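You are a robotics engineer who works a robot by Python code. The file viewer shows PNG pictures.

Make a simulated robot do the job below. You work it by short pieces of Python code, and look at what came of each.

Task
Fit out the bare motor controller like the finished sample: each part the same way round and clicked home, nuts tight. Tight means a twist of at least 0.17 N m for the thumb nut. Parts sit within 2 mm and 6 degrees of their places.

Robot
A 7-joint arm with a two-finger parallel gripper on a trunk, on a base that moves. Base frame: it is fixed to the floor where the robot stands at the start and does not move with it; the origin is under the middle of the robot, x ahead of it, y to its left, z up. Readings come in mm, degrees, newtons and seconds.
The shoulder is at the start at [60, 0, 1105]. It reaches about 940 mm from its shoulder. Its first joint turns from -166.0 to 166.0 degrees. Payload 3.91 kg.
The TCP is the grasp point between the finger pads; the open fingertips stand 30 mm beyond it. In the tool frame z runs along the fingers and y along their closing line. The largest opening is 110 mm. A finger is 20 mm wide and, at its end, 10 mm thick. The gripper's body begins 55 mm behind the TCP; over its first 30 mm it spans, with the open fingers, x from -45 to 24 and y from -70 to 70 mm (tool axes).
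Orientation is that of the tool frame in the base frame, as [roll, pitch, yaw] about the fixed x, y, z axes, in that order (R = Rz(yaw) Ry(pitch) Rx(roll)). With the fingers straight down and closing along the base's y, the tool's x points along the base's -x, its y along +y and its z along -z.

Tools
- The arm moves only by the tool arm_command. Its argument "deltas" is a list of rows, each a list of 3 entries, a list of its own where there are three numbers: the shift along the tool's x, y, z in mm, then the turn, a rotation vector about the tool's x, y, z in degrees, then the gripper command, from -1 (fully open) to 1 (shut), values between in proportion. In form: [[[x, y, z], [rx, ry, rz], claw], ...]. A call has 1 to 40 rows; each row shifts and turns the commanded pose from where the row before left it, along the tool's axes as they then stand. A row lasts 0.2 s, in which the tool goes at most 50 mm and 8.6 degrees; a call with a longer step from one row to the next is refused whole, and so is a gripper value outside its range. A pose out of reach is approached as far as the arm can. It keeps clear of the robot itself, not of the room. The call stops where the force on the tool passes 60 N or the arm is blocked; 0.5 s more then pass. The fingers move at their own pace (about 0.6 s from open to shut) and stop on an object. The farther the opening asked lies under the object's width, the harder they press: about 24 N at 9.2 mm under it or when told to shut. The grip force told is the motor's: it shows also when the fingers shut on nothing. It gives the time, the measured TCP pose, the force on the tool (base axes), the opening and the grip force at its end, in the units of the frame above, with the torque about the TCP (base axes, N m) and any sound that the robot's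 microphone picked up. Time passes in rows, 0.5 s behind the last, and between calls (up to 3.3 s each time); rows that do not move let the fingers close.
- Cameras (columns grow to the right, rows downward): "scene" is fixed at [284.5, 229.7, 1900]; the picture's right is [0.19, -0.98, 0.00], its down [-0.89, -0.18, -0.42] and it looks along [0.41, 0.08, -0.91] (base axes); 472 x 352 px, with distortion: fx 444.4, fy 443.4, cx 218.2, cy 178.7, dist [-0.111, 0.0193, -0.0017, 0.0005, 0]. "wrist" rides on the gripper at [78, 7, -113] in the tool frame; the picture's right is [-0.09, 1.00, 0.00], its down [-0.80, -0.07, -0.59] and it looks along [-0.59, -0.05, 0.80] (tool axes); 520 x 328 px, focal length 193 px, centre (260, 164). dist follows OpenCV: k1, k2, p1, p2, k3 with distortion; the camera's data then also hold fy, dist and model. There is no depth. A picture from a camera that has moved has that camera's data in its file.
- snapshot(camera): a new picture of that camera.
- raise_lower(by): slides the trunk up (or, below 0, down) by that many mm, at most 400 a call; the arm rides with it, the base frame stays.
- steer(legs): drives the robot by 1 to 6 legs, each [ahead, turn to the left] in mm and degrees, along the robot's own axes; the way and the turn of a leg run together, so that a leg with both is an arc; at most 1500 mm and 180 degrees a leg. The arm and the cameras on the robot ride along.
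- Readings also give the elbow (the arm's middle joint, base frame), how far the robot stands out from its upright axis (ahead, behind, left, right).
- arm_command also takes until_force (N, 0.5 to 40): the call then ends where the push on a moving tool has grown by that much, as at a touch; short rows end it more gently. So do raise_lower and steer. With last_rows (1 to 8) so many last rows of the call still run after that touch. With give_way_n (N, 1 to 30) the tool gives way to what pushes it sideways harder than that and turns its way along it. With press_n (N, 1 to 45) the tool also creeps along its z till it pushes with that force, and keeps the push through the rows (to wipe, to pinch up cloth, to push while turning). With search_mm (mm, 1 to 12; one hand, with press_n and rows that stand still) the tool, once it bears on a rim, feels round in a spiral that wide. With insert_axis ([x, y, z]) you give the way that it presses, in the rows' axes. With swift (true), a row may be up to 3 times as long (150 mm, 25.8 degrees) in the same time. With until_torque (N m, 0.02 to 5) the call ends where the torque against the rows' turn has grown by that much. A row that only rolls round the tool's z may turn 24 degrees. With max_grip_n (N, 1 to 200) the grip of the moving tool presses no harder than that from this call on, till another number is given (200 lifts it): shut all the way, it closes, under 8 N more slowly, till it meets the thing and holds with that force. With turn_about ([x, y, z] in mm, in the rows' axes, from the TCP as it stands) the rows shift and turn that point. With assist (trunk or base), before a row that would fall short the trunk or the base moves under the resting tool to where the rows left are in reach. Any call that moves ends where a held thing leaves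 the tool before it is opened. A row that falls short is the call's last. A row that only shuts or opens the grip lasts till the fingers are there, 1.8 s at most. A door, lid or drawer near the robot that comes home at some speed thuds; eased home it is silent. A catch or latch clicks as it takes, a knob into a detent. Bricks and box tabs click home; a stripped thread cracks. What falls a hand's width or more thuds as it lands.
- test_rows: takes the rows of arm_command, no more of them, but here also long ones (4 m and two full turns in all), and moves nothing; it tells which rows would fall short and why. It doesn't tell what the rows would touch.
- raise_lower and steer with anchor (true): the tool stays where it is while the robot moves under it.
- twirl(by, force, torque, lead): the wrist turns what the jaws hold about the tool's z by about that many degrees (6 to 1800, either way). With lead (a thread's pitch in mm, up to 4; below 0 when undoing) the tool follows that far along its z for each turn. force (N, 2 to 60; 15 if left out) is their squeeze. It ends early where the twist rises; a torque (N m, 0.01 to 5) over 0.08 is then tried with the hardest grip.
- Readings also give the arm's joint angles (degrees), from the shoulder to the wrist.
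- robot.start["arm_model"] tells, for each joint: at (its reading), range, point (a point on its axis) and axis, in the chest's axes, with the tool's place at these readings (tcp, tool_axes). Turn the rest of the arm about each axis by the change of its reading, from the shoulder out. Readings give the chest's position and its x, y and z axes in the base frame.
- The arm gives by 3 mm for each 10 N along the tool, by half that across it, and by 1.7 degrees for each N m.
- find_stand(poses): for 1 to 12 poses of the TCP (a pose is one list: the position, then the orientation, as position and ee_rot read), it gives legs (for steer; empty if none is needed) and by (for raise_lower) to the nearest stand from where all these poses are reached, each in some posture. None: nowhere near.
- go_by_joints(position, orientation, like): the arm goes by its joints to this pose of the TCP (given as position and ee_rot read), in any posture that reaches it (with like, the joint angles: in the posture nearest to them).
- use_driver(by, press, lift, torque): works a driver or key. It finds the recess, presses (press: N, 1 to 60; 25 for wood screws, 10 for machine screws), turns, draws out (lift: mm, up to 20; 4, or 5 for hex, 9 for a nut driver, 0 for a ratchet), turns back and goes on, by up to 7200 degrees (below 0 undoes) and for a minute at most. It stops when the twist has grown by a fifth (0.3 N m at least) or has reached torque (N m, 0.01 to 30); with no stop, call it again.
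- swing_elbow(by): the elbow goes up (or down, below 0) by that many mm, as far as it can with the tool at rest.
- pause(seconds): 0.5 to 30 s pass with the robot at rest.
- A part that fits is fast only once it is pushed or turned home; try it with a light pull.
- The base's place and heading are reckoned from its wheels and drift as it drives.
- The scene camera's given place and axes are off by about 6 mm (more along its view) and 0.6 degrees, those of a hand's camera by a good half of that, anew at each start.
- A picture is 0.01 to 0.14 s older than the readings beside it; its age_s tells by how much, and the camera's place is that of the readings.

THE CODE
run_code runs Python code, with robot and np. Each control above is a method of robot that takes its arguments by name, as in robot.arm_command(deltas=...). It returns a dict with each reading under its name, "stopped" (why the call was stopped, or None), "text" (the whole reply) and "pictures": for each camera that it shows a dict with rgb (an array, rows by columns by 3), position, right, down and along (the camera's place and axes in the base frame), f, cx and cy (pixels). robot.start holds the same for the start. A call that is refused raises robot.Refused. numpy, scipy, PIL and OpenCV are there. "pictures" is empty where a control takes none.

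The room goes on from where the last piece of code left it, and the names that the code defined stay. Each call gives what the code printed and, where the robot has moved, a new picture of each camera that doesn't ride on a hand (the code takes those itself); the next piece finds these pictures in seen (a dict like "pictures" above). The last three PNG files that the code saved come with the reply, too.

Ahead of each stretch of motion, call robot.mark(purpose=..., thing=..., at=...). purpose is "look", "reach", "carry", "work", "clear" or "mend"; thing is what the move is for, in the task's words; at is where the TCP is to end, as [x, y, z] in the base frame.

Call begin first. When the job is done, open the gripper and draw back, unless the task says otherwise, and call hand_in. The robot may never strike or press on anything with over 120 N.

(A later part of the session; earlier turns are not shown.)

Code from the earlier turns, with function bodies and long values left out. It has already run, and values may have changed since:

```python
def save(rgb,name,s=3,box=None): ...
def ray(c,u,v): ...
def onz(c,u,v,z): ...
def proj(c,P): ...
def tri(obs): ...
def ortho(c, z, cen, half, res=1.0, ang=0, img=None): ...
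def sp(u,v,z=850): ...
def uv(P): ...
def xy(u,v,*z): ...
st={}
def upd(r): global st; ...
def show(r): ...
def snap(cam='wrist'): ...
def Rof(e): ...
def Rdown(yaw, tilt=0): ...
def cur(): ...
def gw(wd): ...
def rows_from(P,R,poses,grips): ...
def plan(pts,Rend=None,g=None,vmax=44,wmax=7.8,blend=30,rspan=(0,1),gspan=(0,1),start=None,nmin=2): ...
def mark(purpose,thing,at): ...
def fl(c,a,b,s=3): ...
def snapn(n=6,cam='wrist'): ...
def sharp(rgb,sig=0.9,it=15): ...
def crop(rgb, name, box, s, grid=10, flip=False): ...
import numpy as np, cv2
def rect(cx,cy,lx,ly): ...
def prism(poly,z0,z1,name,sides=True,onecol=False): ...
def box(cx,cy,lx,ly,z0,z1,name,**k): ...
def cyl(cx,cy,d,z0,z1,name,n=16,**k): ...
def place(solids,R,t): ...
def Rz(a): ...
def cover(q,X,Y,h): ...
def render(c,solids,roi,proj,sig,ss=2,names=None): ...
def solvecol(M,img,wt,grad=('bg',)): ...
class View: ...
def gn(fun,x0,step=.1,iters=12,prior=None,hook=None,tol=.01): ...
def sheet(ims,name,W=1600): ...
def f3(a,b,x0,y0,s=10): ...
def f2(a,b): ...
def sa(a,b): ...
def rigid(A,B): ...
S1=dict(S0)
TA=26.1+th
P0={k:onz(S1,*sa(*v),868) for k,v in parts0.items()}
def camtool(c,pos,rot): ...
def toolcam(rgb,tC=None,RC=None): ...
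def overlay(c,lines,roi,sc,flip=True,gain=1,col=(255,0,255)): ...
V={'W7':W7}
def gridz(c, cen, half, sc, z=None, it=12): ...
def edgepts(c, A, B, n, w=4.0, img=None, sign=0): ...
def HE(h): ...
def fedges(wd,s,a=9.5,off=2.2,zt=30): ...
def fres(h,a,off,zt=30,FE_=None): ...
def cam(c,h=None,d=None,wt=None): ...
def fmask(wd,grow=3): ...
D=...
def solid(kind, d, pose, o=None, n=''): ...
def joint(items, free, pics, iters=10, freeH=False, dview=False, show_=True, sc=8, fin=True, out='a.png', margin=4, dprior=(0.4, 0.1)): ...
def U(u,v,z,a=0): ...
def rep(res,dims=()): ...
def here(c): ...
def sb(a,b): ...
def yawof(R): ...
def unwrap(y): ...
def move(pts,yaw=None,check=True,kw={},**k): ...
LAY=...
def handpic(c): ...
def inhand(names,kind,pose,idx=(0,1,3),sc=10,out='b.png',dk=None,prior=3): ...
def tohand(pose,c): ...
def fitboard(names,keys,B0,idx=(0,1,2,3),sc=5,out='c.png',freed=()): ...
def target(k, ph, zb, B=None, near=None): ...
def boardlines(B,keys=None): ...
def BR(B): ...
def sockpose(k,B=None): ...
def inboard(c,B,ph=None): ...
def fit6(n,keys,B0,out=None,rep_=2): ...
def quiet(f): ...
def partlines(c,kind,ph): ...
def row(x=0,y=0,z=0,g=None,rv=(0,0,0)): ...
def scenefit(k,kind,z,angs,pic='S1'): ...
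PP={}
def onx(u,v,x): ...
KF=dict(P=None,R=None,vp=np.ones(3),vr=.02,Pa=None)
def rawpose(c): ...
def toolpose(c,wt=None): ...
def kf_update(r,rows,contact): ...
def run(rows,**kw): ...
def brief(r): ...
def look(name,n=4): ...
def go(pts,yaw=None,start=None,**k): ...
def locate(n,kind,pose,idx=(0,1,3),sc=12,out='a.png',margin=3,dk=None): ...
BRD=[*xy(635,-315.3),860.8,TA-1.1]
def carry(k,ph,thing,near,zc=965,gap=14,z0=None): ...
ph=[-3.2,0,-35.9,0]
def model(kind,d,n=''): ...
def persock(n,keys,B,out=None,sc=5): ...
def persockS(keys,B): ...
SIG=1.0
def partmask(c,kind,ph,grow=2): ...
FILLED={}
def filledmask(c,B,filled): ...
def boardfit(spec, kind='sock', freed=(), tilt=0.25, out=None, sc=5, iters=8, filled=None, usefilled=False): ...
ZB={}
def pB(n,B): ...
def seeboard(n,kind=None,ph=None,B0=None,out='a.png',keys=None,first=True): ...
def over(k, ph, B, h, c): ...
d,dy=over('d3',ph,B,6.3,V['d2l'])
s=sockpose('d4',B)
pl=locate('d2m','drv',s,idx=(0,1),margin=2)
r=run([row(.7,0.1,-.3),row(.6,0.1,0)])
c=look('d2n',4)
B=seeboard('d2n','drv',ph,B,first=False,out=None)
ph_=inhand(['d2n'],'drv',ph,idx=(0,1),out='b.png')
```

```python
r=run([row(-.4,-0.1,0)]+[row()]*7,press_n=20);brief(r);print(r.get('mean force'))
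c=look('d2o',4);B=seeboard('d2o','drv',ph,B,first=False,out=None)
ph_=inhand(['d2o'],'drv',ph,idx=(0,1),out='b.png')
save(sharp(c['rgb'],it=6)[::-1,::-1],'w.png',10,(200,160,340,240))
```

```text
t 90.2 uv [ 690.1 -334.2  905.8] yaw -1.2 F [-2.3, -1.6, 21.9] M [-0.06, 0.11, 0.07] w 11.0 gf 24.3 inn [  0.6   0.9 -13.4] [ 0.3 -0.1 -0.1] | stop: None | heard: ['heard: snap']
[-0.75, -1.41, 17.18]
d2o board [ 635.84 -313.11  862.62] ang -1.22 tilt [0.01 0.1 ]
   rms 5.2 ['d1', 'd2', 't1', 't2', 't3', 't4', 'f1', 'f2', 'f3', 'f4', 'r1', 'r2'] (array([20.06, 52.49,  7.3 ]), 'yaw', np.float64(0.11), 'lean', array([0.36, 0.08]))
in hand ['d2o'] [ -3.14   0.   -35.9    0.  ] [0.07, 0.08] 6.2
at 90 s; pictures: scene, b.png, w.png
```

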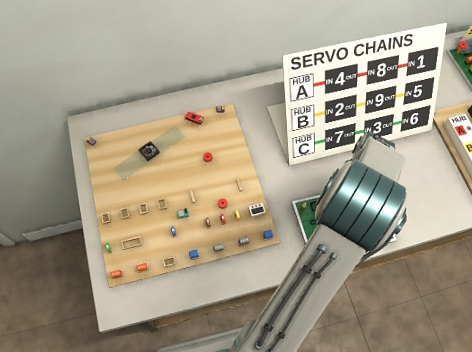

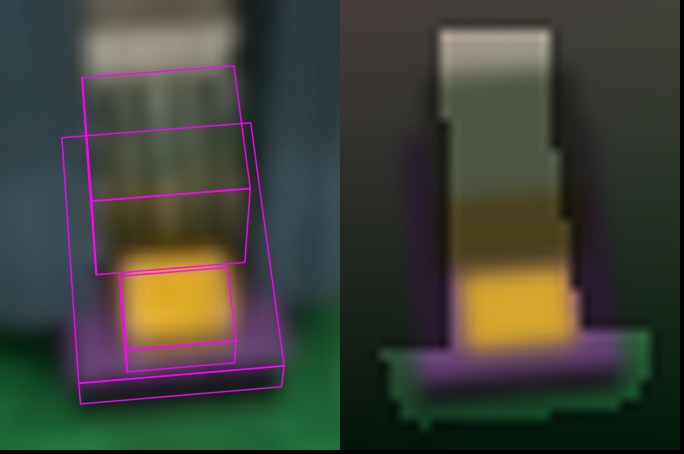

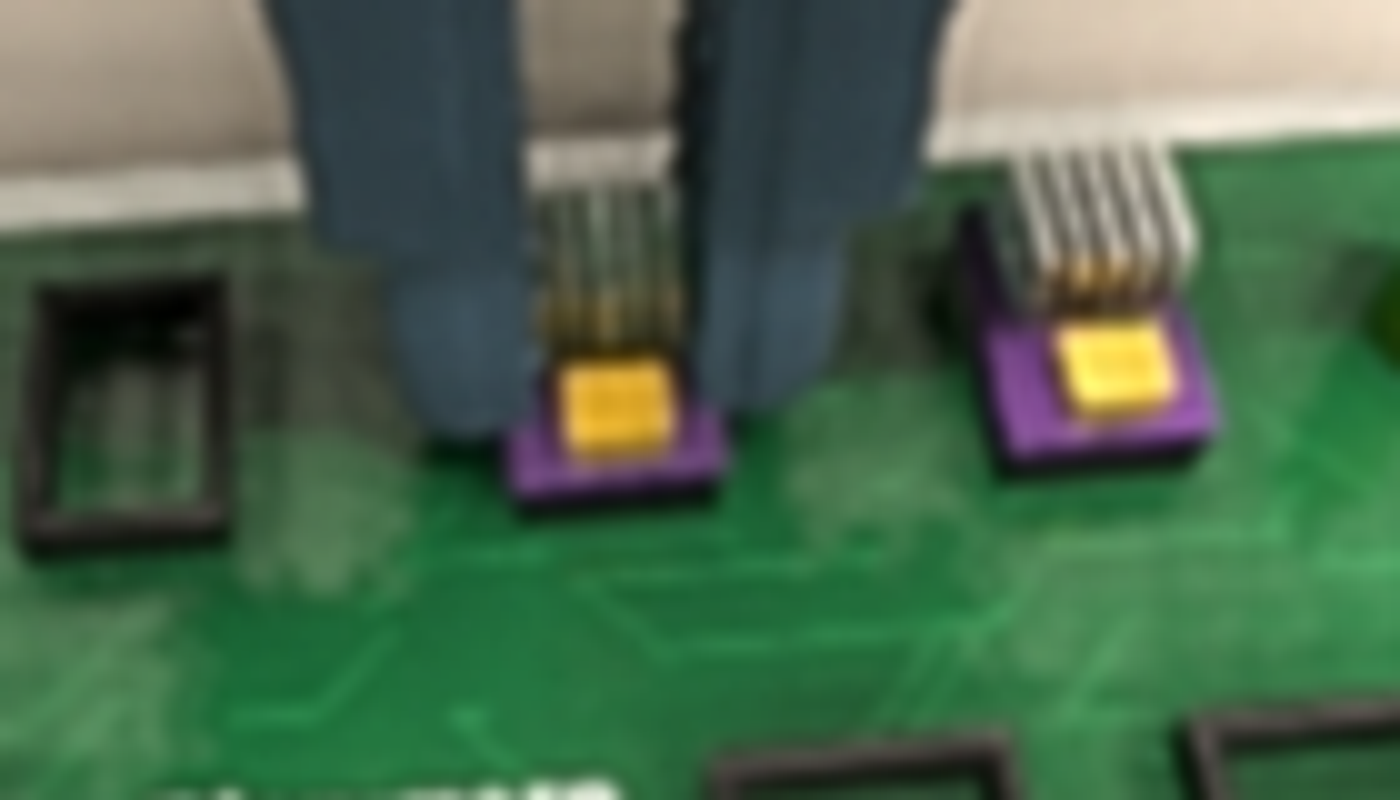

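```python
FILLED['d3']='drv'; BRD=[*xy(635.5,-313.2),861.8,TA-1.2]
def release(thing,wd,rise=28,keep=2.5):
    Fz=st['force'][2];up=max(0,(Fz-keep)*.44)
    mark('clear',thing,KF['Pa']+[0,0,rise])
    return [row(z=-up/2),row(z=-up/2),row(g=gw(wd))]
def leave(thing,wd,nxt,pts,yaw,g,**k):
    # unload and open, then rise and travel on without a stop
    rows=release(thing,wd);r=run(rows);brief(r)
    mark('reach',nxt,pts[-1]-[0,0,33]);p_=KF['P']
    return move([np.r_[p_[:2],k.pop('zc',965)]]+pts,yaw,g=g,gspan=(.12,1),rspan=(.08,.95),blend=[32]+[30]*(len(pts)-1),**k)
S1['position']=np.array(S1['position'])+np.r_[xy(4.3,1.5),0]
for k in P0: P0[k]=P0[k]+np.r_[xy(4.3,1.5),0]
for k in PP: PP[k]=[*(np.array(PP[k][:2])+xy(4.3,1.5)),859.7,PP[k][3]]
pd=PP['dFL'];yw=TA-50
T=np.array([pd[0],pd[1],930])+Rz(pd[3])@[3.6,0,0]
r=leave('driver module',19,'driver module',[np.r_[T[:2],958],T],yw,gw(26))
c=look('d3h',5);save(c['rgb'][::-1,::-1],'w.png',4,(70,120,450,328))
pd=locate('d3h','drv',pd)
```

```text
t 91.2 uv [ 690.4 -333.9  904.2] yaw -1.2 F [-0.1, -0.1, 0.4] M [-0.02, 0.0, 0.04] w 19.1 gf 0.0 inn [-0.6  0.2 -0.2] [ 0.2 -0.1 -0.1] | stop: None | heard: []
t 95.5 uv [1017.2  257.1  932.8] yaw -50.1 F [-0.5, -0.1, 0.2] M [0.01, -0.01, -0.02] w 26.0 gf 0.0 inn [-0.4  0.1  3.2] [-0.1  0.3  0.1] | stop: None | heard: []
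located drv [1021.8  259.6  859.7] ang -138.7 sd [0.11, 0.08, 0.55] rms 6.8
at 95 s; pictures: scene, w.png, a.png
```

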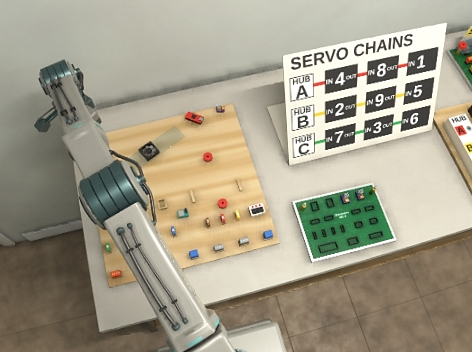

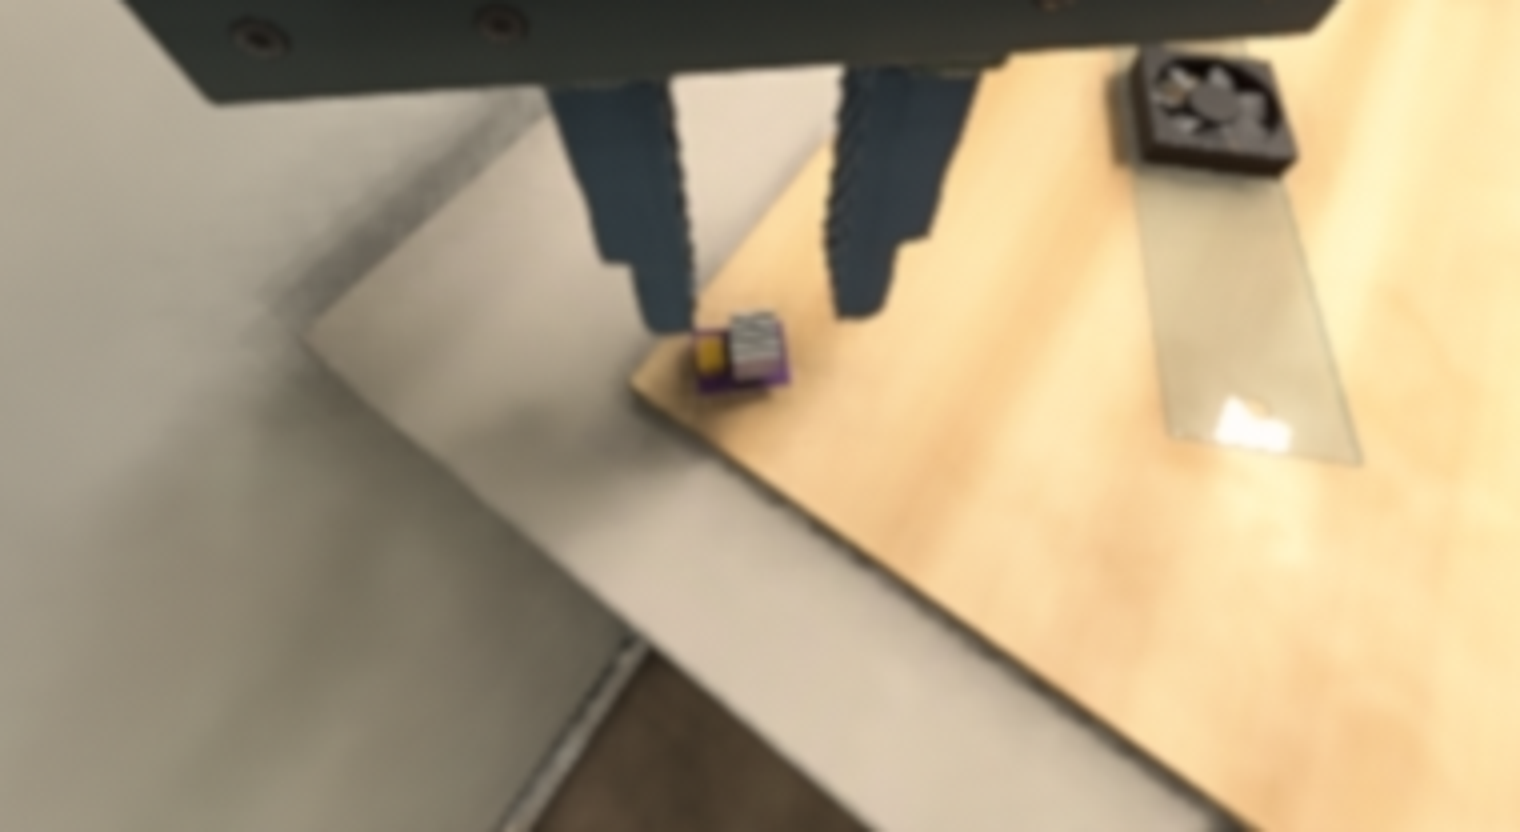

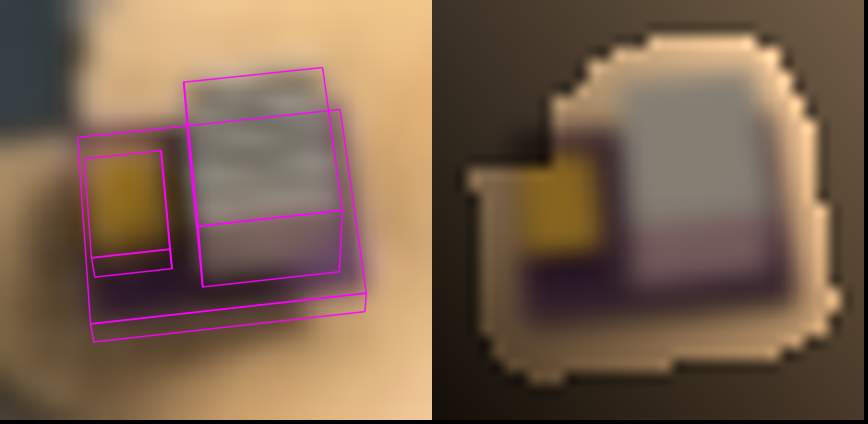

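```python
yw=unwrap(pd[3]+90);T=np.array([pd[0],pd[1],899.7])+Rz(pd[3])@[3.6,0,0]
mark('reach','driver module',T)
r=move([T+[0,0,16],T],yw,g=gw(20),vmax=16,rspan=(0,.5),blend=8)
c=look('d3g',5); pd2=locate('d3g','drv',pd,out='b.png'); print(np.round(tohand(pd2,c),2))
save(sharp(c['rgb'],it=6)[::-1,::-1],'w.png',10,(200,150,320,230))
```

```text
t 96.7 uv [1018.6  257.3  899.4] yaw -48.7 F [-0.2, -0.1, 1.5] M [0.06, -0.05, 0.0] w 20.1 gf 0.0 inn [-0.9 -0.4 -0.6] [ 0.1 -0.4  0.1] | stop: None | heard: []
located drv [1022.   259.5  859.7] ang -135.4 sd [0.08, 0.07, 0.47] rms 5.7
[  0.45   4.06 -39.69 -86.71]
at 97 s; pictures: scene, b.png, w.png
```

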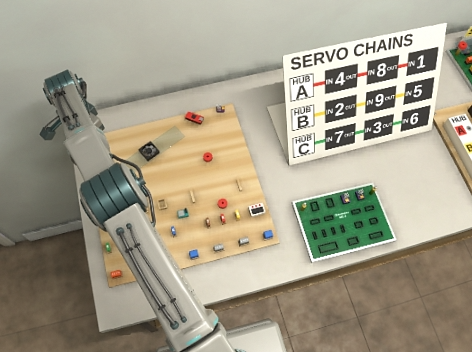

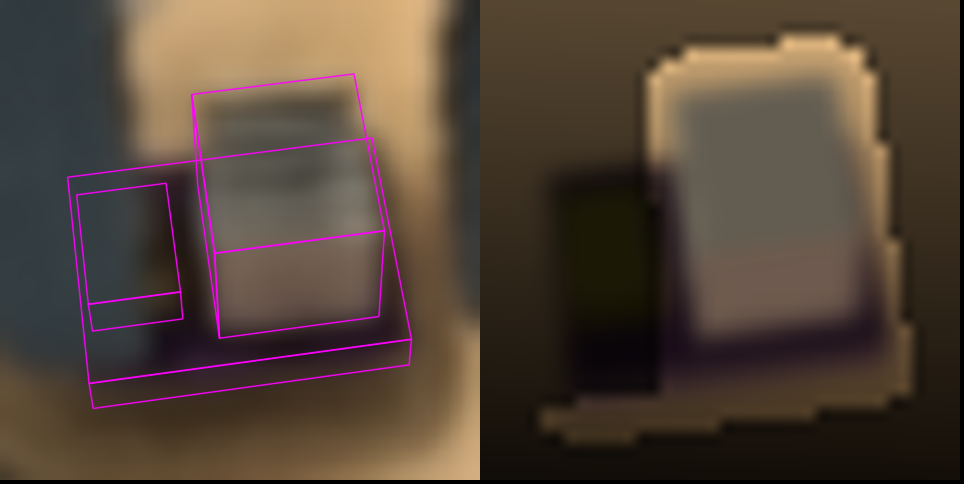

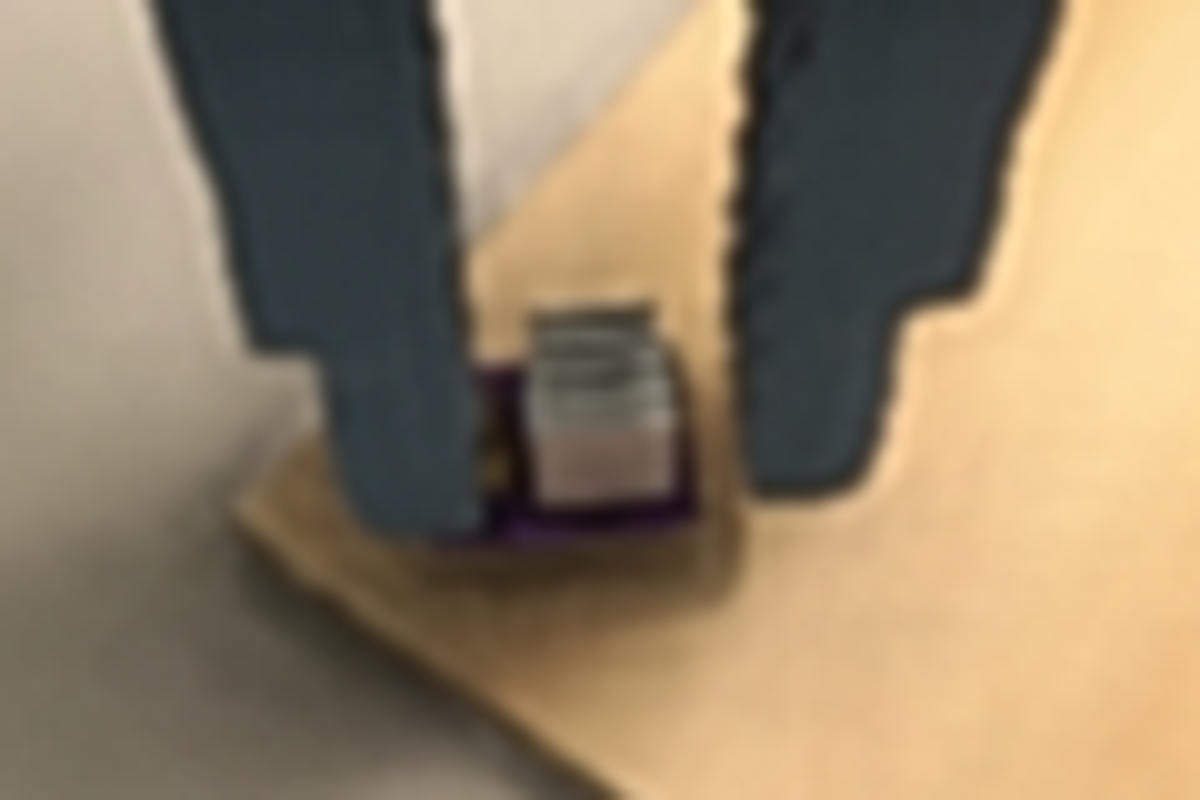

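```python
r=upd(robot.pause(seconds=0.5));print(r['force'],r.get('mean force'),r['moment'])
mf=r.get('mean force',r['force'])
up=(mf[2]*.45+.4) if mf[2]>.7 else 0
r=run(([row(z=-up)] if up else [])+[row(g=1)]);brief(r)
c=look('d3c',6)
save(sharp(c['rgb'],it=6)[::-1,::-1],'w.png',10,(200,150,320,230))
```

```text
[0.4, -0.1, 1.0] [0.03, -0.21, 0.59] [-0.02, -0.01, -0.01]
t 97.7 uv [1018.6  257.3  899.4] yaw -48.7 F [0.3, 1.2, 0.7] M [0.06, -0.02, -0.01] w 9.8 gf 23.4 inn [0.2 0.  0.6] [-0.  -0.2 -0.4] | stop: None | heard: []
at 98 s; pictures: scene, w.png
```

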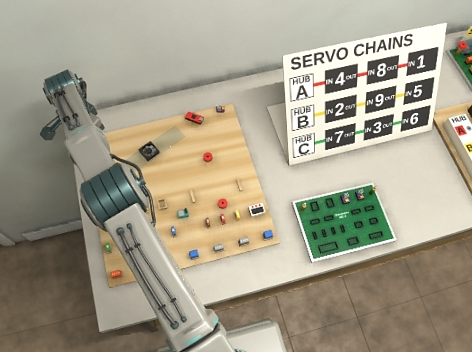

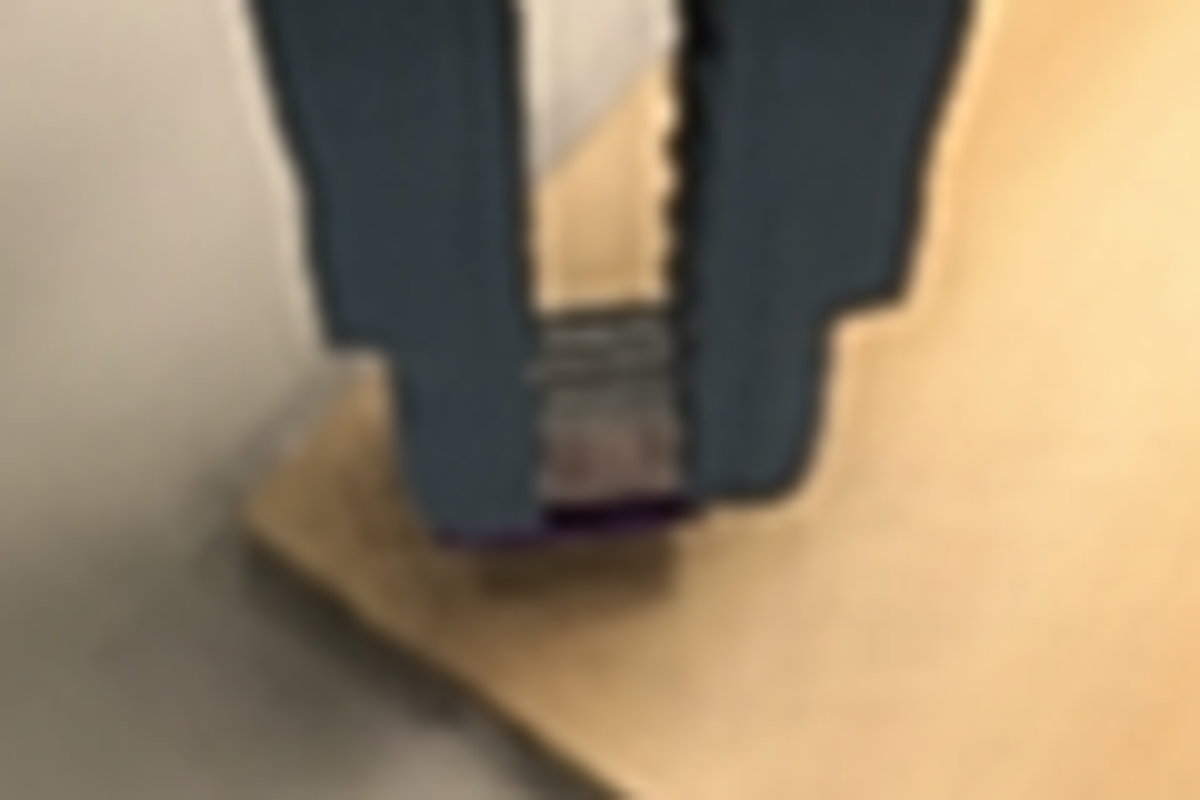

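```python
D['drv'].update(sx=11.4,sy=10.3,so=3.7)
ph=[0.45,3.7,-39.5,-90]
r=carry('d2',ph,'driver module',90,gap=12)
c=look('d3b',6);save(c['rgb'][::-1,::-1],'w.png',4,(70,120,450,328))
B=seeboard('d3b','drv',ph)
ph_=inhand(['d3b'],'drv',ph,idx=(0,1),out='b.png')
```

```text
t 102.6 uv [ 693.3 -296.5  918.9] yaw 88.7 F [0.3, 0.9, 0.1] M [0.04, -0.01, -0.03] w 9.8 gf 23.9 inn [ 0.5 -1.9 -0.4] [-0.1 -0.   0.1] | stop: None | heard: []
d3b board [ 634.78 -312.18  864.2 ] ang -0.47 tilt [-0.35 -0.56]
   rms 5.3 ['d1', 'd2', 't2', 't3', 'f1', 'f2', 'f3', 'f4', 'r1', 'mcu', 'radio'] (array([-16.49,  54.52,  15.72]), 'yaw', np.float64(89.19), 'lean', array([-0.56,  0.25]))
in hand ['d3b'] [  1.57   0.6  -39.5  -90.  ] [0.17, 0.25] 5.2
at 103 s; pictures: scene, w.png, a.png, b.png
```

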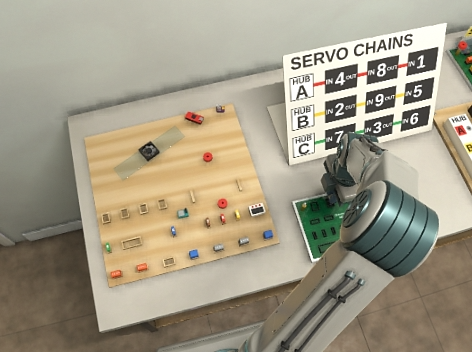

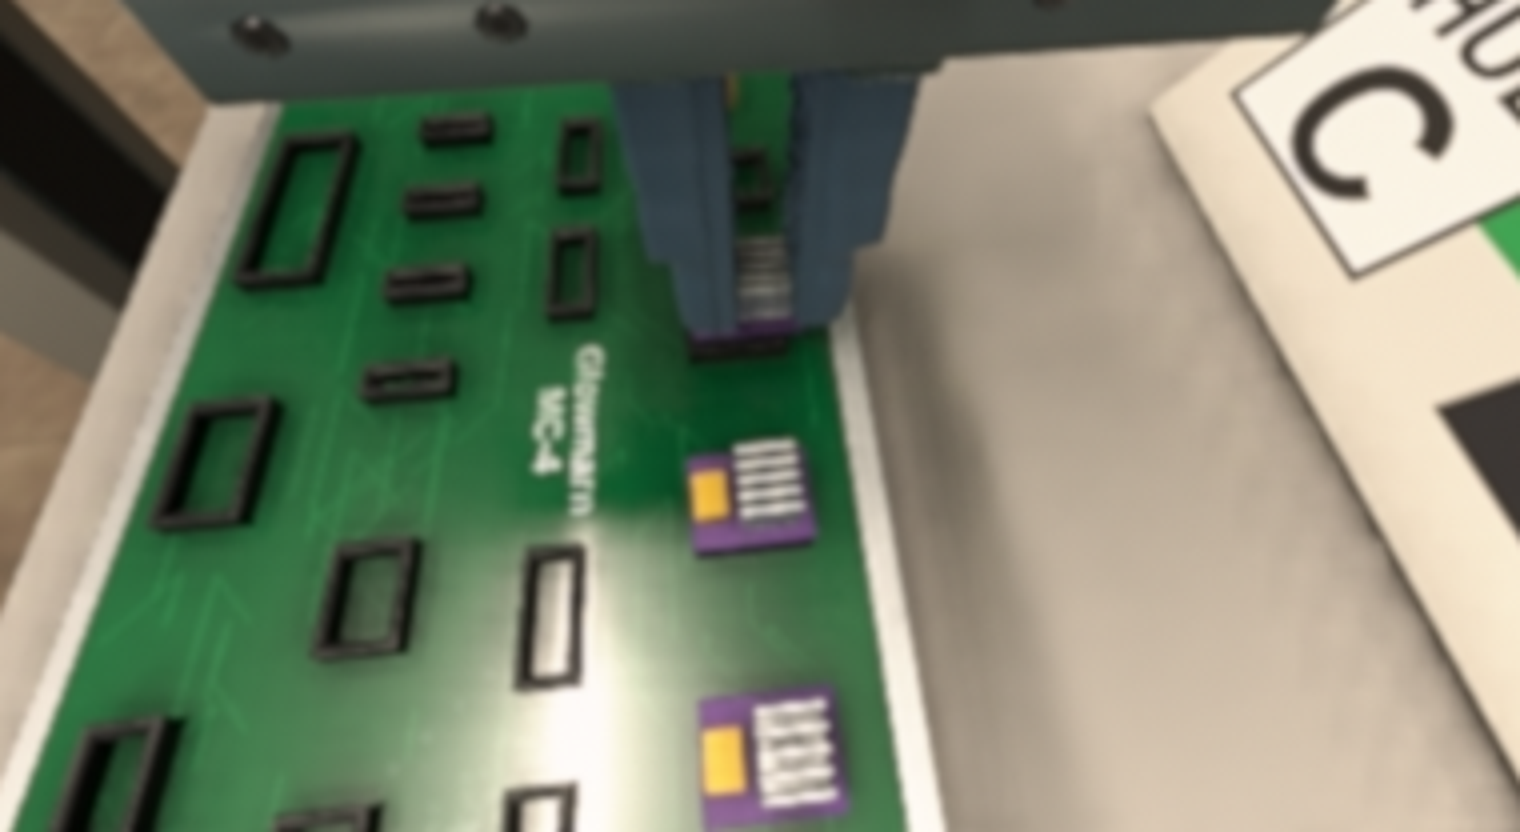

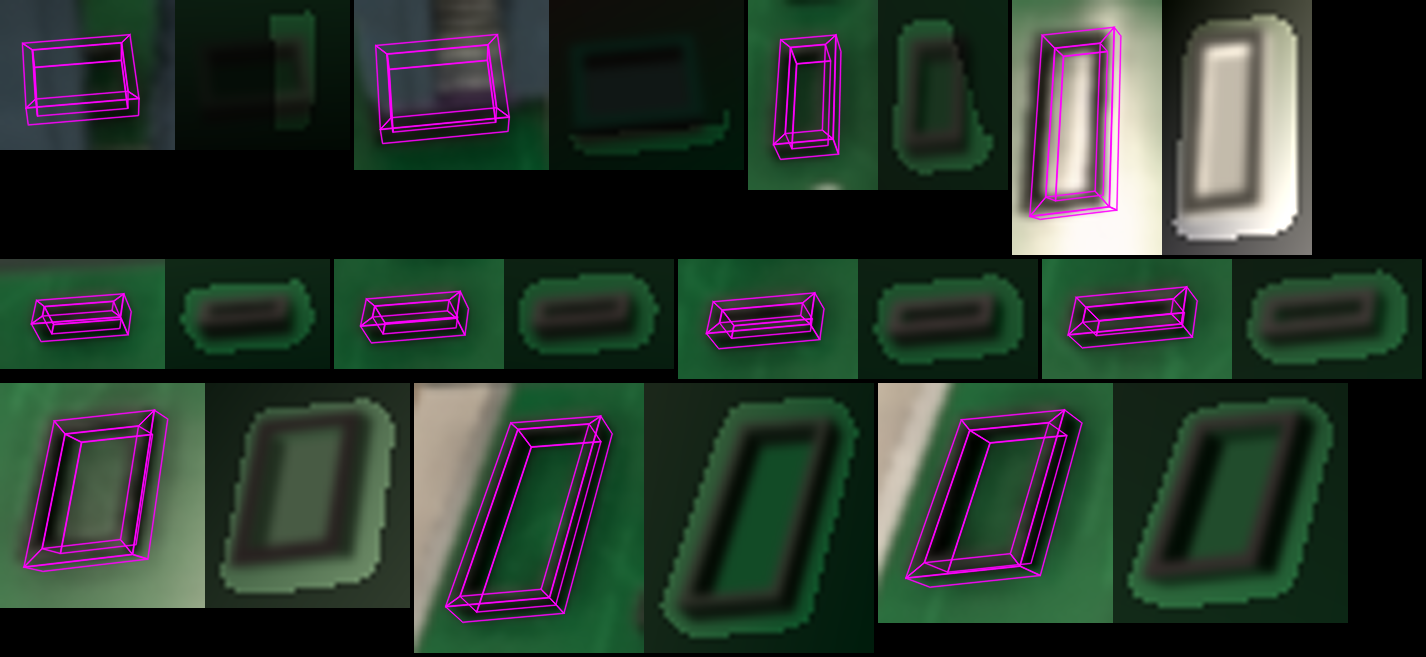

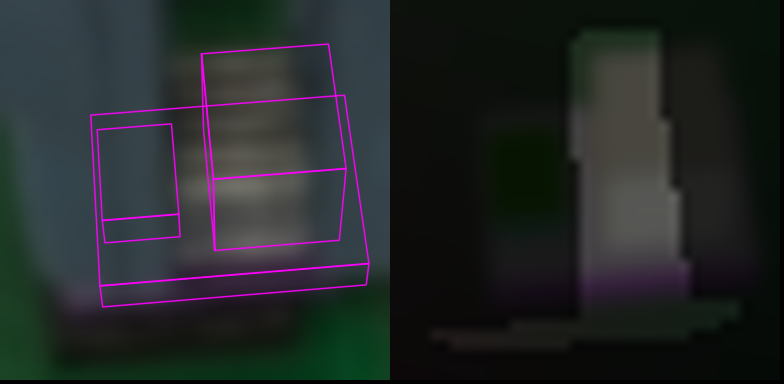

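```python
def boardcost(n,keys,B0,usefilled=False):
    c=V[n];cc=cam(c);m0=fmask(c['w'],2)*c.get('mask',1);VW={}
    def sol(k,B):
        if k in FILLED:
            s=sockpose(k,B);s2=list(s);s2[2]+=ZB.get(FILLED[k],6.0)
            return solid('relay',D[LAY[k][2]],s,n='k')+solid(FILLED[k],D[FILLED[k]],s2,cc['position'])
        return solid('sock',D[LAY[k][2]],sockpose(k,B))
    for k in keys:
        m=m0*filledmask(c,B0,{a:b for a,b in FILLED.items() if a!=k})
        s=sockpose(k,B0)[:3];q=proj(cc,s)[0]
        if not(2<q[0]<518 and 2<q[1]<200) or (s-cc['position'])@cc['along']<30: continue
        vw=View(cc,sol(k,B0),proj,margin=4,sig=SIG,mask=m);full=View(cc,sol(k,B0),proj,margin=4,sig=SIG)
        if vw.ok and vw.w0.sum()>130 and vw.w0.sum()>.3*full.w0.sum():
            vw.nrm=30/max(20,np.sqrt(np.sum(np.var(vw.img[vw.w0>0],0))/3));VW[k]=vw
    return VW,sol,(lambda B: np.concatenate([vw.res(sol(k,B))*vw.nrm for k,vw in VW.items()]))
def seeboard(n,kind=None,ph=None,B0=None,out='a.png',keys=None,first=True,usefilled=True,zsd=.7,sc=5):
    c=V[n]
    if kind: c['mask']=partmask(c,kind,ph)
    B=list((BRD if B0 is None else B0)[:4])+[0,0];B[2]=BRD[2];keys=keys or [k for k in LAY if usefilled or k not in FILLED]
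    if first:
        VW,sol,f=boardcost(n,keys,B);best=(1e18,)
        for dx in np.arange(-4,4.1,1.6):
            for dy in np.arange(-4,4.1,1.6):
                b=[B[0]+dx,B[1]+dy]+B[2:];e=np.sum(f(b)**2)
                if e<best[0]: best=(e,b)
        B=best[1];x,_,_=gn(lambda x:f([x[0],x[1],B[2],x[2],0,0]),[B[0],B[1],B[3]],.1,5,[5,5,3]);B=[x[0],x[1],B[2],x[2],0,0]
    VW,sol,f=boardcost(n,keys,B)
    x,sd,rms=gn(f,B,.08,9,[5,5,zsd,3,.12,.12],lambda:[vw.reweight(18/vw.nrm) for vw in VW.values()]);B=list(x);f(B)
    if out: sheet([vw.pic(sol(k,B),sc) for k,vw in VW.items()],out)
    pB(n,B);print('   rms',round(rms,1),list(VW),inboard(c,B,ph));return B
B=seeboard('d3b','drv',ph,usefilled=False)
items={k:('drv','drv',[*sockpose(k,B)[:2],B[2]+6,B[3]],['d3b']) for k in ('d3','d4')}
r5=joint(items,[(k,i,2) for k in items for i in (0,1)]+[('drv',d_,1.) for d_ in ('so','po','sx','sy','px','py')],V,sc=8,margin=3,out='b.png');rep(r5,('drv',))
for k in items: print(k,np.round(BR(B).T@(np.array(r5['poses'][k][:3])-B[:3]),2))
```

```text
d3b board [ 633.04 -311.37  862.05] ang -1.1 tilt [-0.18 -0.14]
   rms 5.2 ['t2', 't3', 'f1', 'f2', 'f3', 'f4', 'r1', 'mcu', 'radio'] (array([-16.42,  56.12,  17.6 ]), 'yaw', np.float64(89.83), 'lean', array([-0.14,  0.09]))
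d3 [ 686.5 -332.5  868. ] ang -1.1 [] sd [0.06, 0.06, 0.0, 0.0]
d4 [ 685.7 -372.5  868. ] ang -1.1 [] sd [0.06, 0.03, 0.0, 0.0]
drv {'lx': (16.0, 0.0), 'ly': (22.0, 0.0), 't': (4.0, 0.0), 'sx': (12.4, 0.07), 'sy': (10.5, 0.09), 'sh': (12.2, 0.0), 'so': (3.5, 0.07), 'px': (8.2, 0.08), 'py': (6.3, 0.09), 'ph': (4.0, 0.0), 'po': (-7.3, 0.06)}
rms 7.18 h [-3.64  0.38  4.18 -0.23 -0.22 -0.1 ] 
d3 [20.11 53.82  6.12]
d4 [60.11 53.8   6.03]
at 103 s; pictures: a.png, b.png
```

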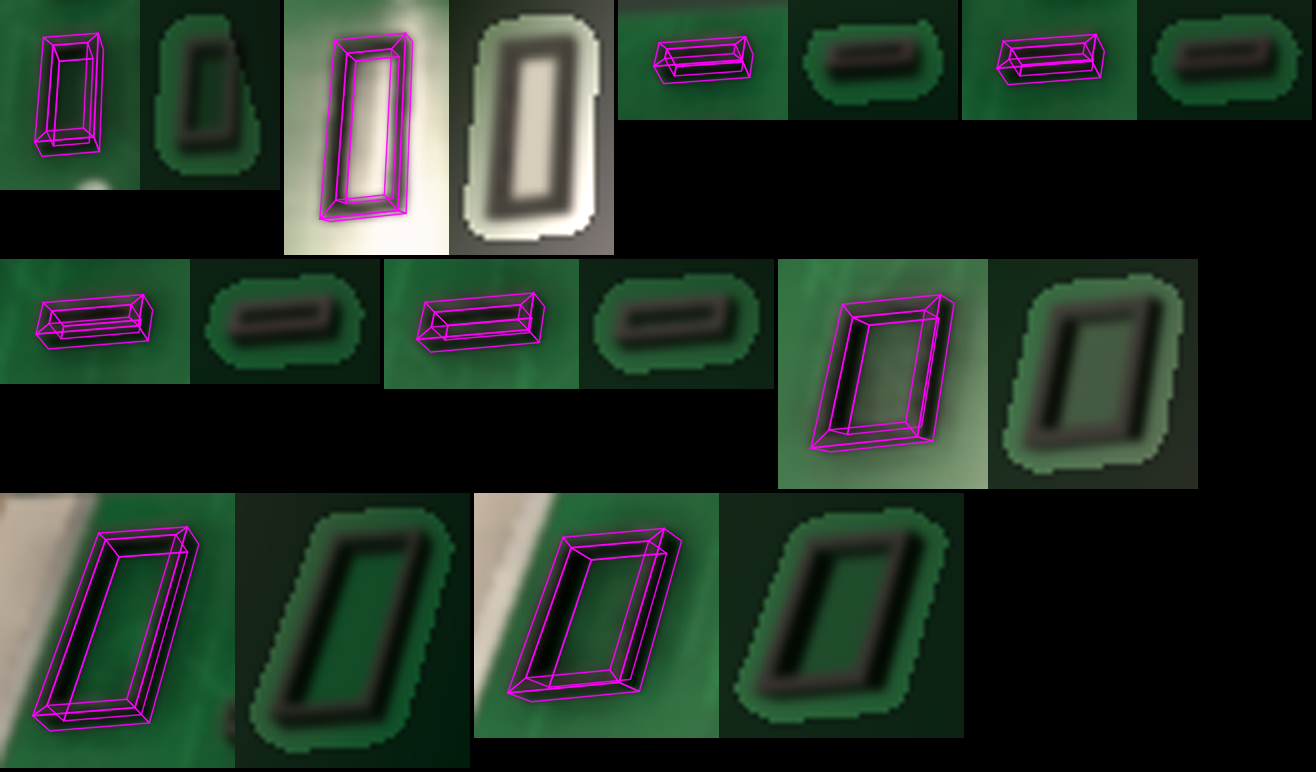

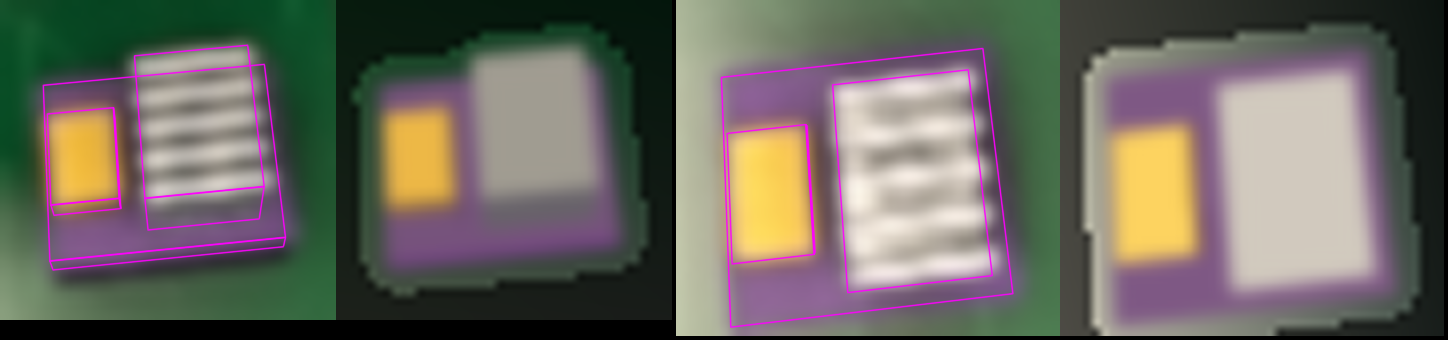

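```python
D['drv'].update(sx=12.2,sy=10.4,so=3.4,px=8.2,py=6.2,po=-7.4)
ph=[0.8,3.4,-39.5,-90]
a=inhand(['d3c'],'drv',ph,idx=(0,),out='a.png',sc=14);b=inhand(['d3b'],'drv',ph,idx=(0,),out='b.png',sc=14)
cc=cam(V['d3b']);cc['rgb']=sharp(V['d3b']['rgb'],it=8)*1.7
sheet([overlay(cc,[],(232,108,292,160),14,gain=1.2)],'c.png')
```

```text
in hand ['d3c'] [  0.52   3.4  -39.5  -90.  ] [0.1] 5.5
in hand ['d3b'] [  1.4   3.4 -39.5 -90. ] [0.18] 5.4
at 103 s; pictures: a.png, b.png, c.png
```

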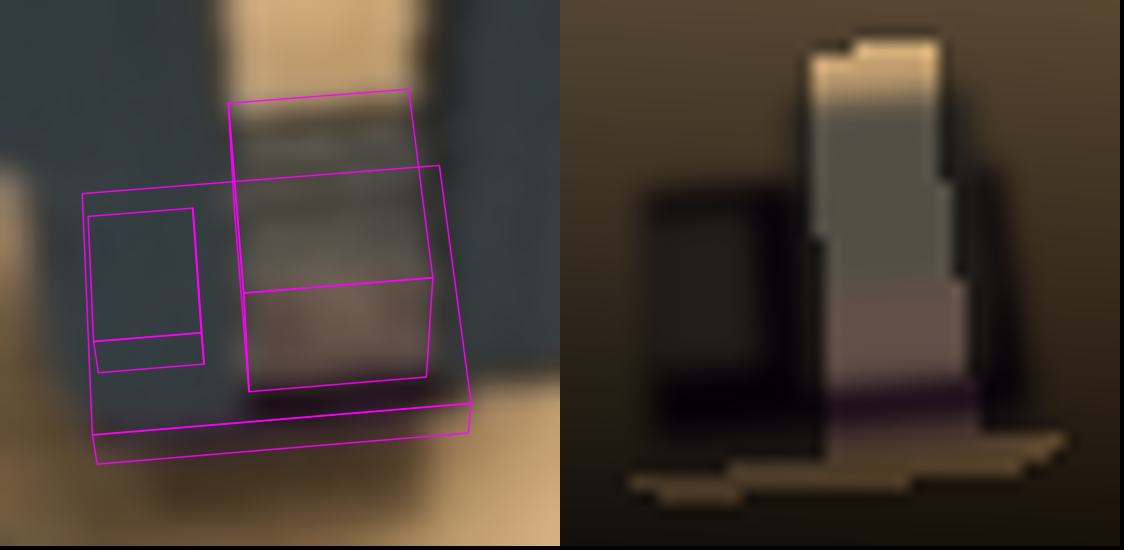

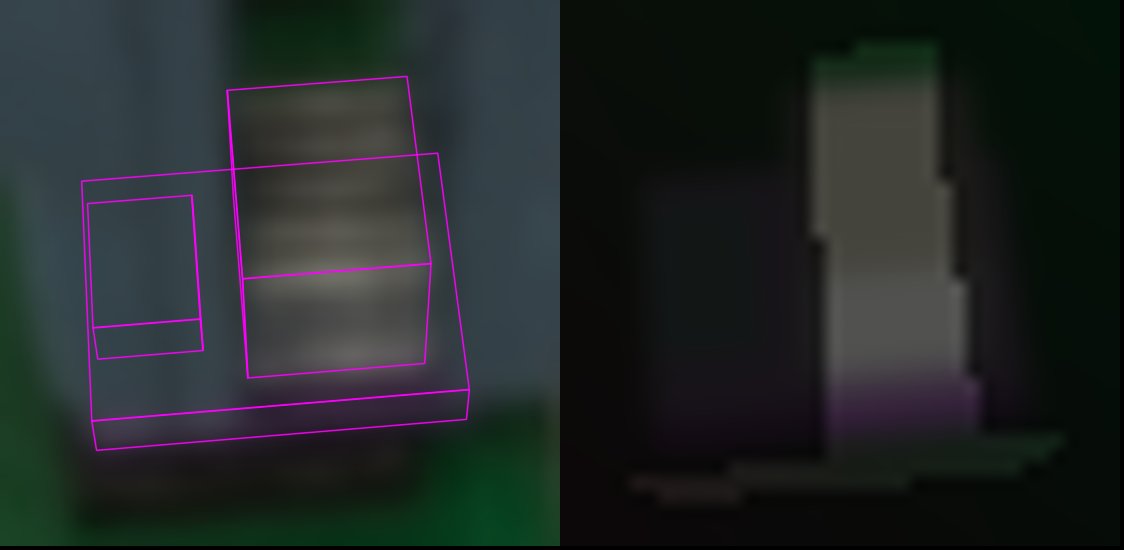

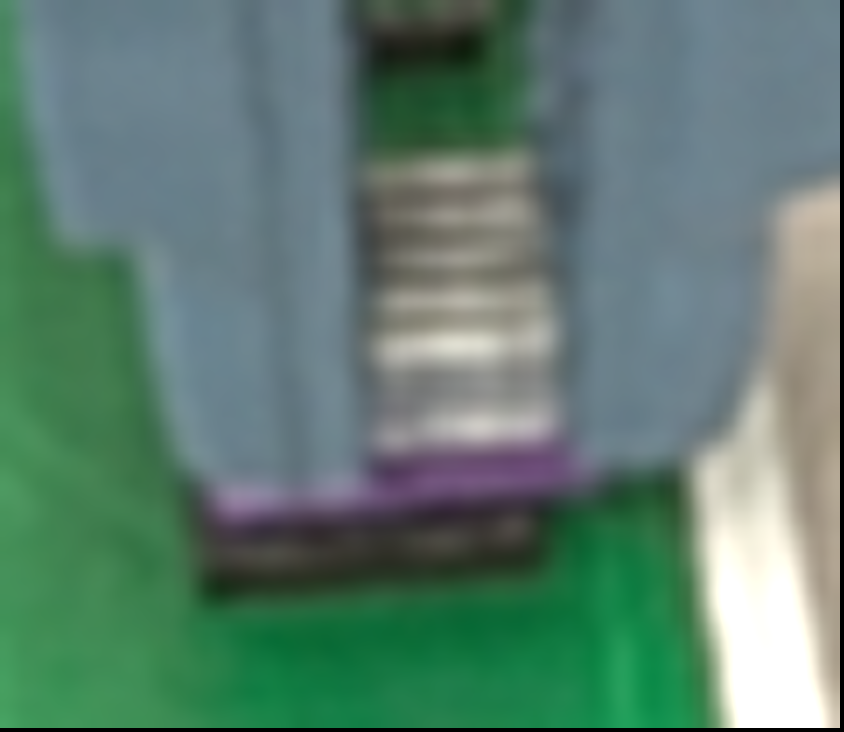

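```python
ph=[1.2,3.4,-39.5,-90]
def align(k,kind,ph,B,c,h,name,out=None):
    d,dy=over(k,ph,B,h,c);print('shift',np.round(d,2),round(dy,2))
    r=run([row(d[0]*.65,d[1]*.65,d[2]*.35,rv=(0,0,-dy)),row(d[0]*.35,d[1]*.35,d[2]*.45),row(0,0,d[2]*.2)]);brief(r)
    c=look(name,5);return c,seeboard(name,kind,ph,B,first=False,out=out)
c,B=align('d2','drv',ph,B,V['d3b'],8,'d3l',out='a.png')
cc=cam(c);cc['rgb']=sharp(c['rgb'],it=8)*1.7
sheet([overlay(cc,[],(232,108,292,160),14,gain=1.2)],'c.png')
```

```text
shift [-2.78  2.48  3.6 ] 0.17
t 103.5 uv [ 690.9 -293.7  915.3] yaw 89.0 F [-0.2, 0.5, 0.7] M [0.02, -0.03, -0.01] w 9.8 gf 23.7 inn [ 0.2  0.1 -0.1] [-0.1  0.1 -0.4] | stop: None | heard: []
d3l board [ 632.91 -312.09  862.38] ang -1.3 tilt [-0.1  -0.12]
   rms 5.4 ['d3', 'd4', 't2', 't3', 'f1', 'f2', 'f3', 'f4', 'r1', 'mcu', 'radio'] (array([-20.87,  54.1 ,  13.54]), 'yaw', np.float64(-269.65), 'lean', array([-0.1 , -0.02]))
at 103 s; pictures: scene, a.png, c.png
```

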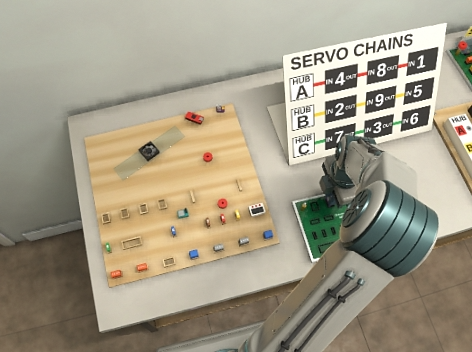

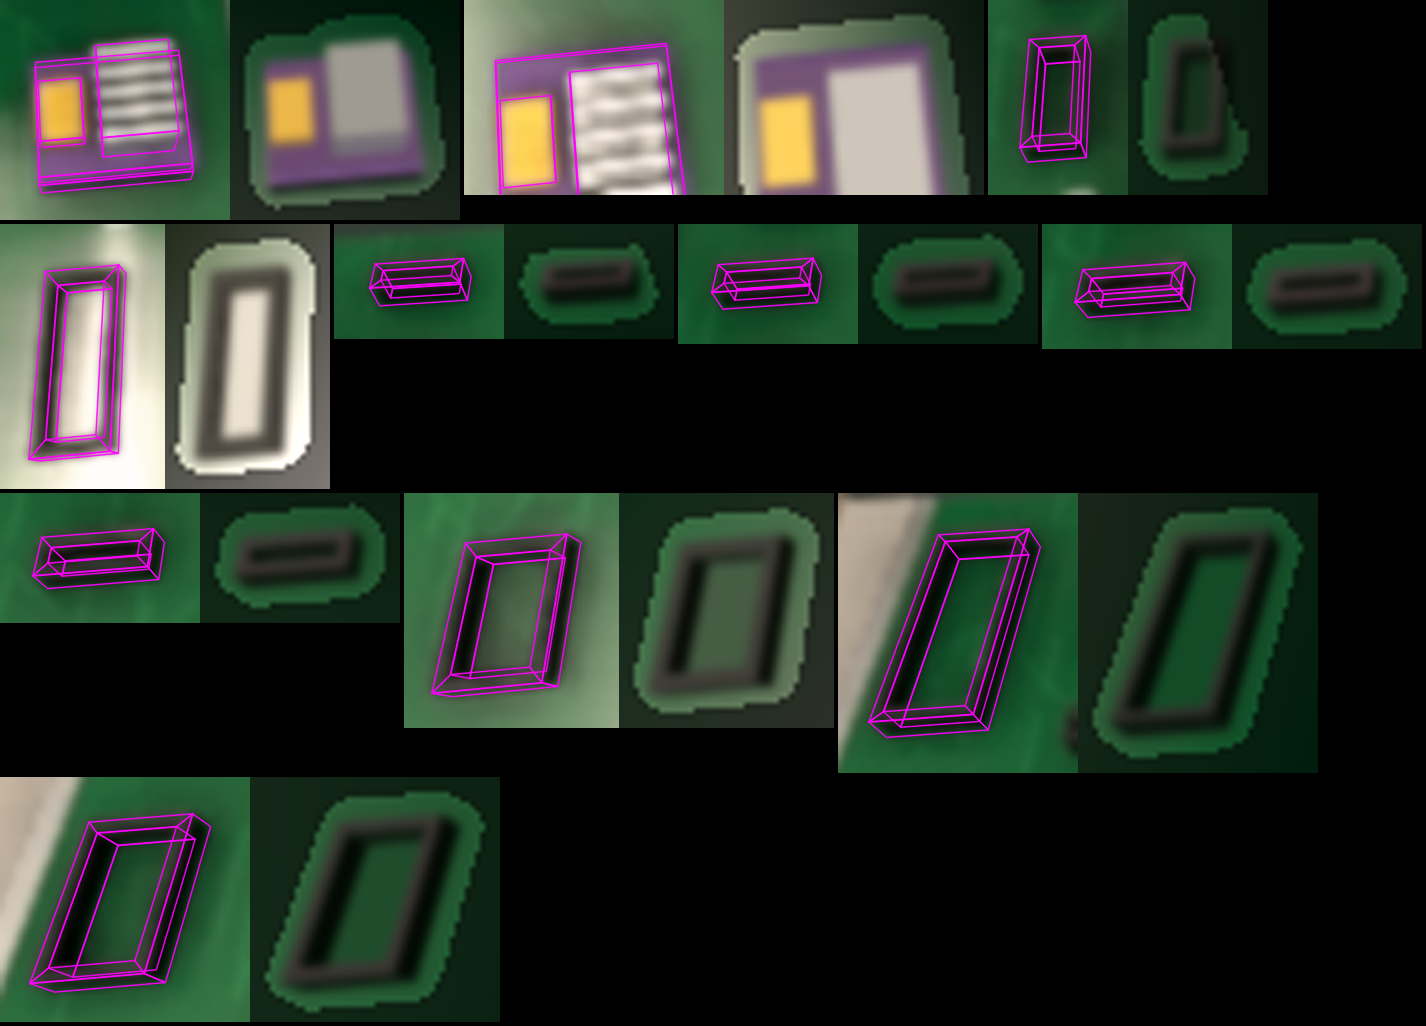

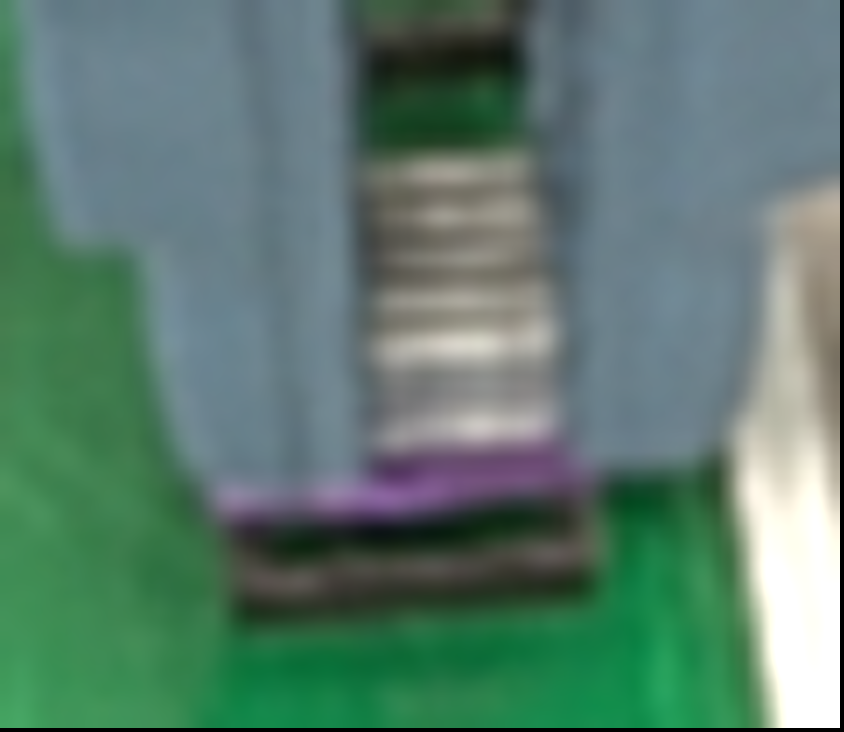

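```python
def feed(k,kind,ph,B,c,thing,name,depth=3,off=(0,0)):
    d,dy=over(k,ph,B,6-depth,c);d=d+[off[0],off[1],0];print('shift',np.round(d,2),round(dy,2))
    mark('work',thing,KF['P']-[0,0,d[2]+6-depth])
    r=run([row(d[0],d[1],0,rv=(0,0,-dy)),row(0,0,d[2]*.3),row(0,0,d[2]*.35),row(0,0,d[2]*.35)]);brief(r)
    c=look(name,3);return c,seeboard(name,kind,ph,B,first=False,out=None)
def press(k,kind,ph,B,name,F=20,n=7):
    r=run([row()]*n,press_n=F);brief(r)
    c=look(name,3);return c,seeboard(name,kind,ph,B,first=False,out=None),'snap' in r['text']
c,B=feed('d2','drv',ph,B,c,'driver module','d3m')
```

```text
shift [0.9  0.11 4.53] -0.35
t 104.7 uv [ 691.4 -295.1  911. ] yaw 88.7 F [0.4, -3.0, 0.8] M [-0.11, 0.02, -0.01] w 9.8 gf 23.8 inn [ 2.   0.7 -0.3] [-0.1  0.1 -0. ] | stop: None | heard: []
d3m board [ 633.06 -312.44  861.28] ang -1.1 tilt [-0.15 -0.06]
   rms 5.5 ['d3', 'd4', 't2', 't3', 'f1', 'f2', 'f3', 'f4', 'r1', 'mcu', 'radio'] (array([-19.62,  54.4 ,  10.37]), 'yaw', np.float64(89.8), 'lean', array([ 0.03, -0.1 ]))
at 105 s; pictures: scene
```

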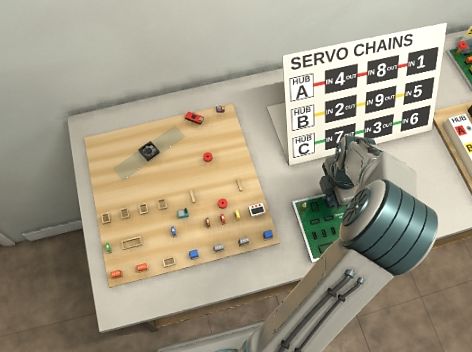

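```python
def press(k,kind,ph,B,name,F=20,n=7):
    f=KF['R'].inv().apply(np.array(st['force'])*[1,1,0]);rel=f*.15 if np.linalg.norm(f)>1.8 else f*0
    r=run([row(rel[0],rel[1],0)]+[row()]*(n-1),press_n=F);brief(r)
    c=look(name,3);return c,seeboard(name,kind,ph,B,first=False,out=None),'snap' in r['text']
c,B,ok=press('d2','drv',ph,B,'d3n');print(ok)
save(sharp(c['rgb'],it=6)[::-1,::-1],'w.png',8,(190,150,330,260))
```

```text
t 106.2 uv [ 691.7 -295.4  907.1] yaw 88.7 F [-1.2, -2.9, 19.2] M [-0.02, 0.12, 0.07] w 9.8 gf 24.0 inn [  1.2   0.5 -12.3] [-0.1  0.2 -0.1] | stop: None | heard: ['heard: snap']
d3n board [ 633.51 -312.38  860.89] ang -1.07 tilt [-0.08 -0.07]
   rms 5.4 ['d3', 'd4', 't2', 't3', 'f1', 'f2', 'f3', 'f4', 'r1', 'mcu', 'radio'] (array([-19.12,  54.34,   6.84]), 'yaw', np.float64(89.85), 'lean', array([ 0.13, -0.14]))
True
at 106 s; pictures: scene, w.png
```

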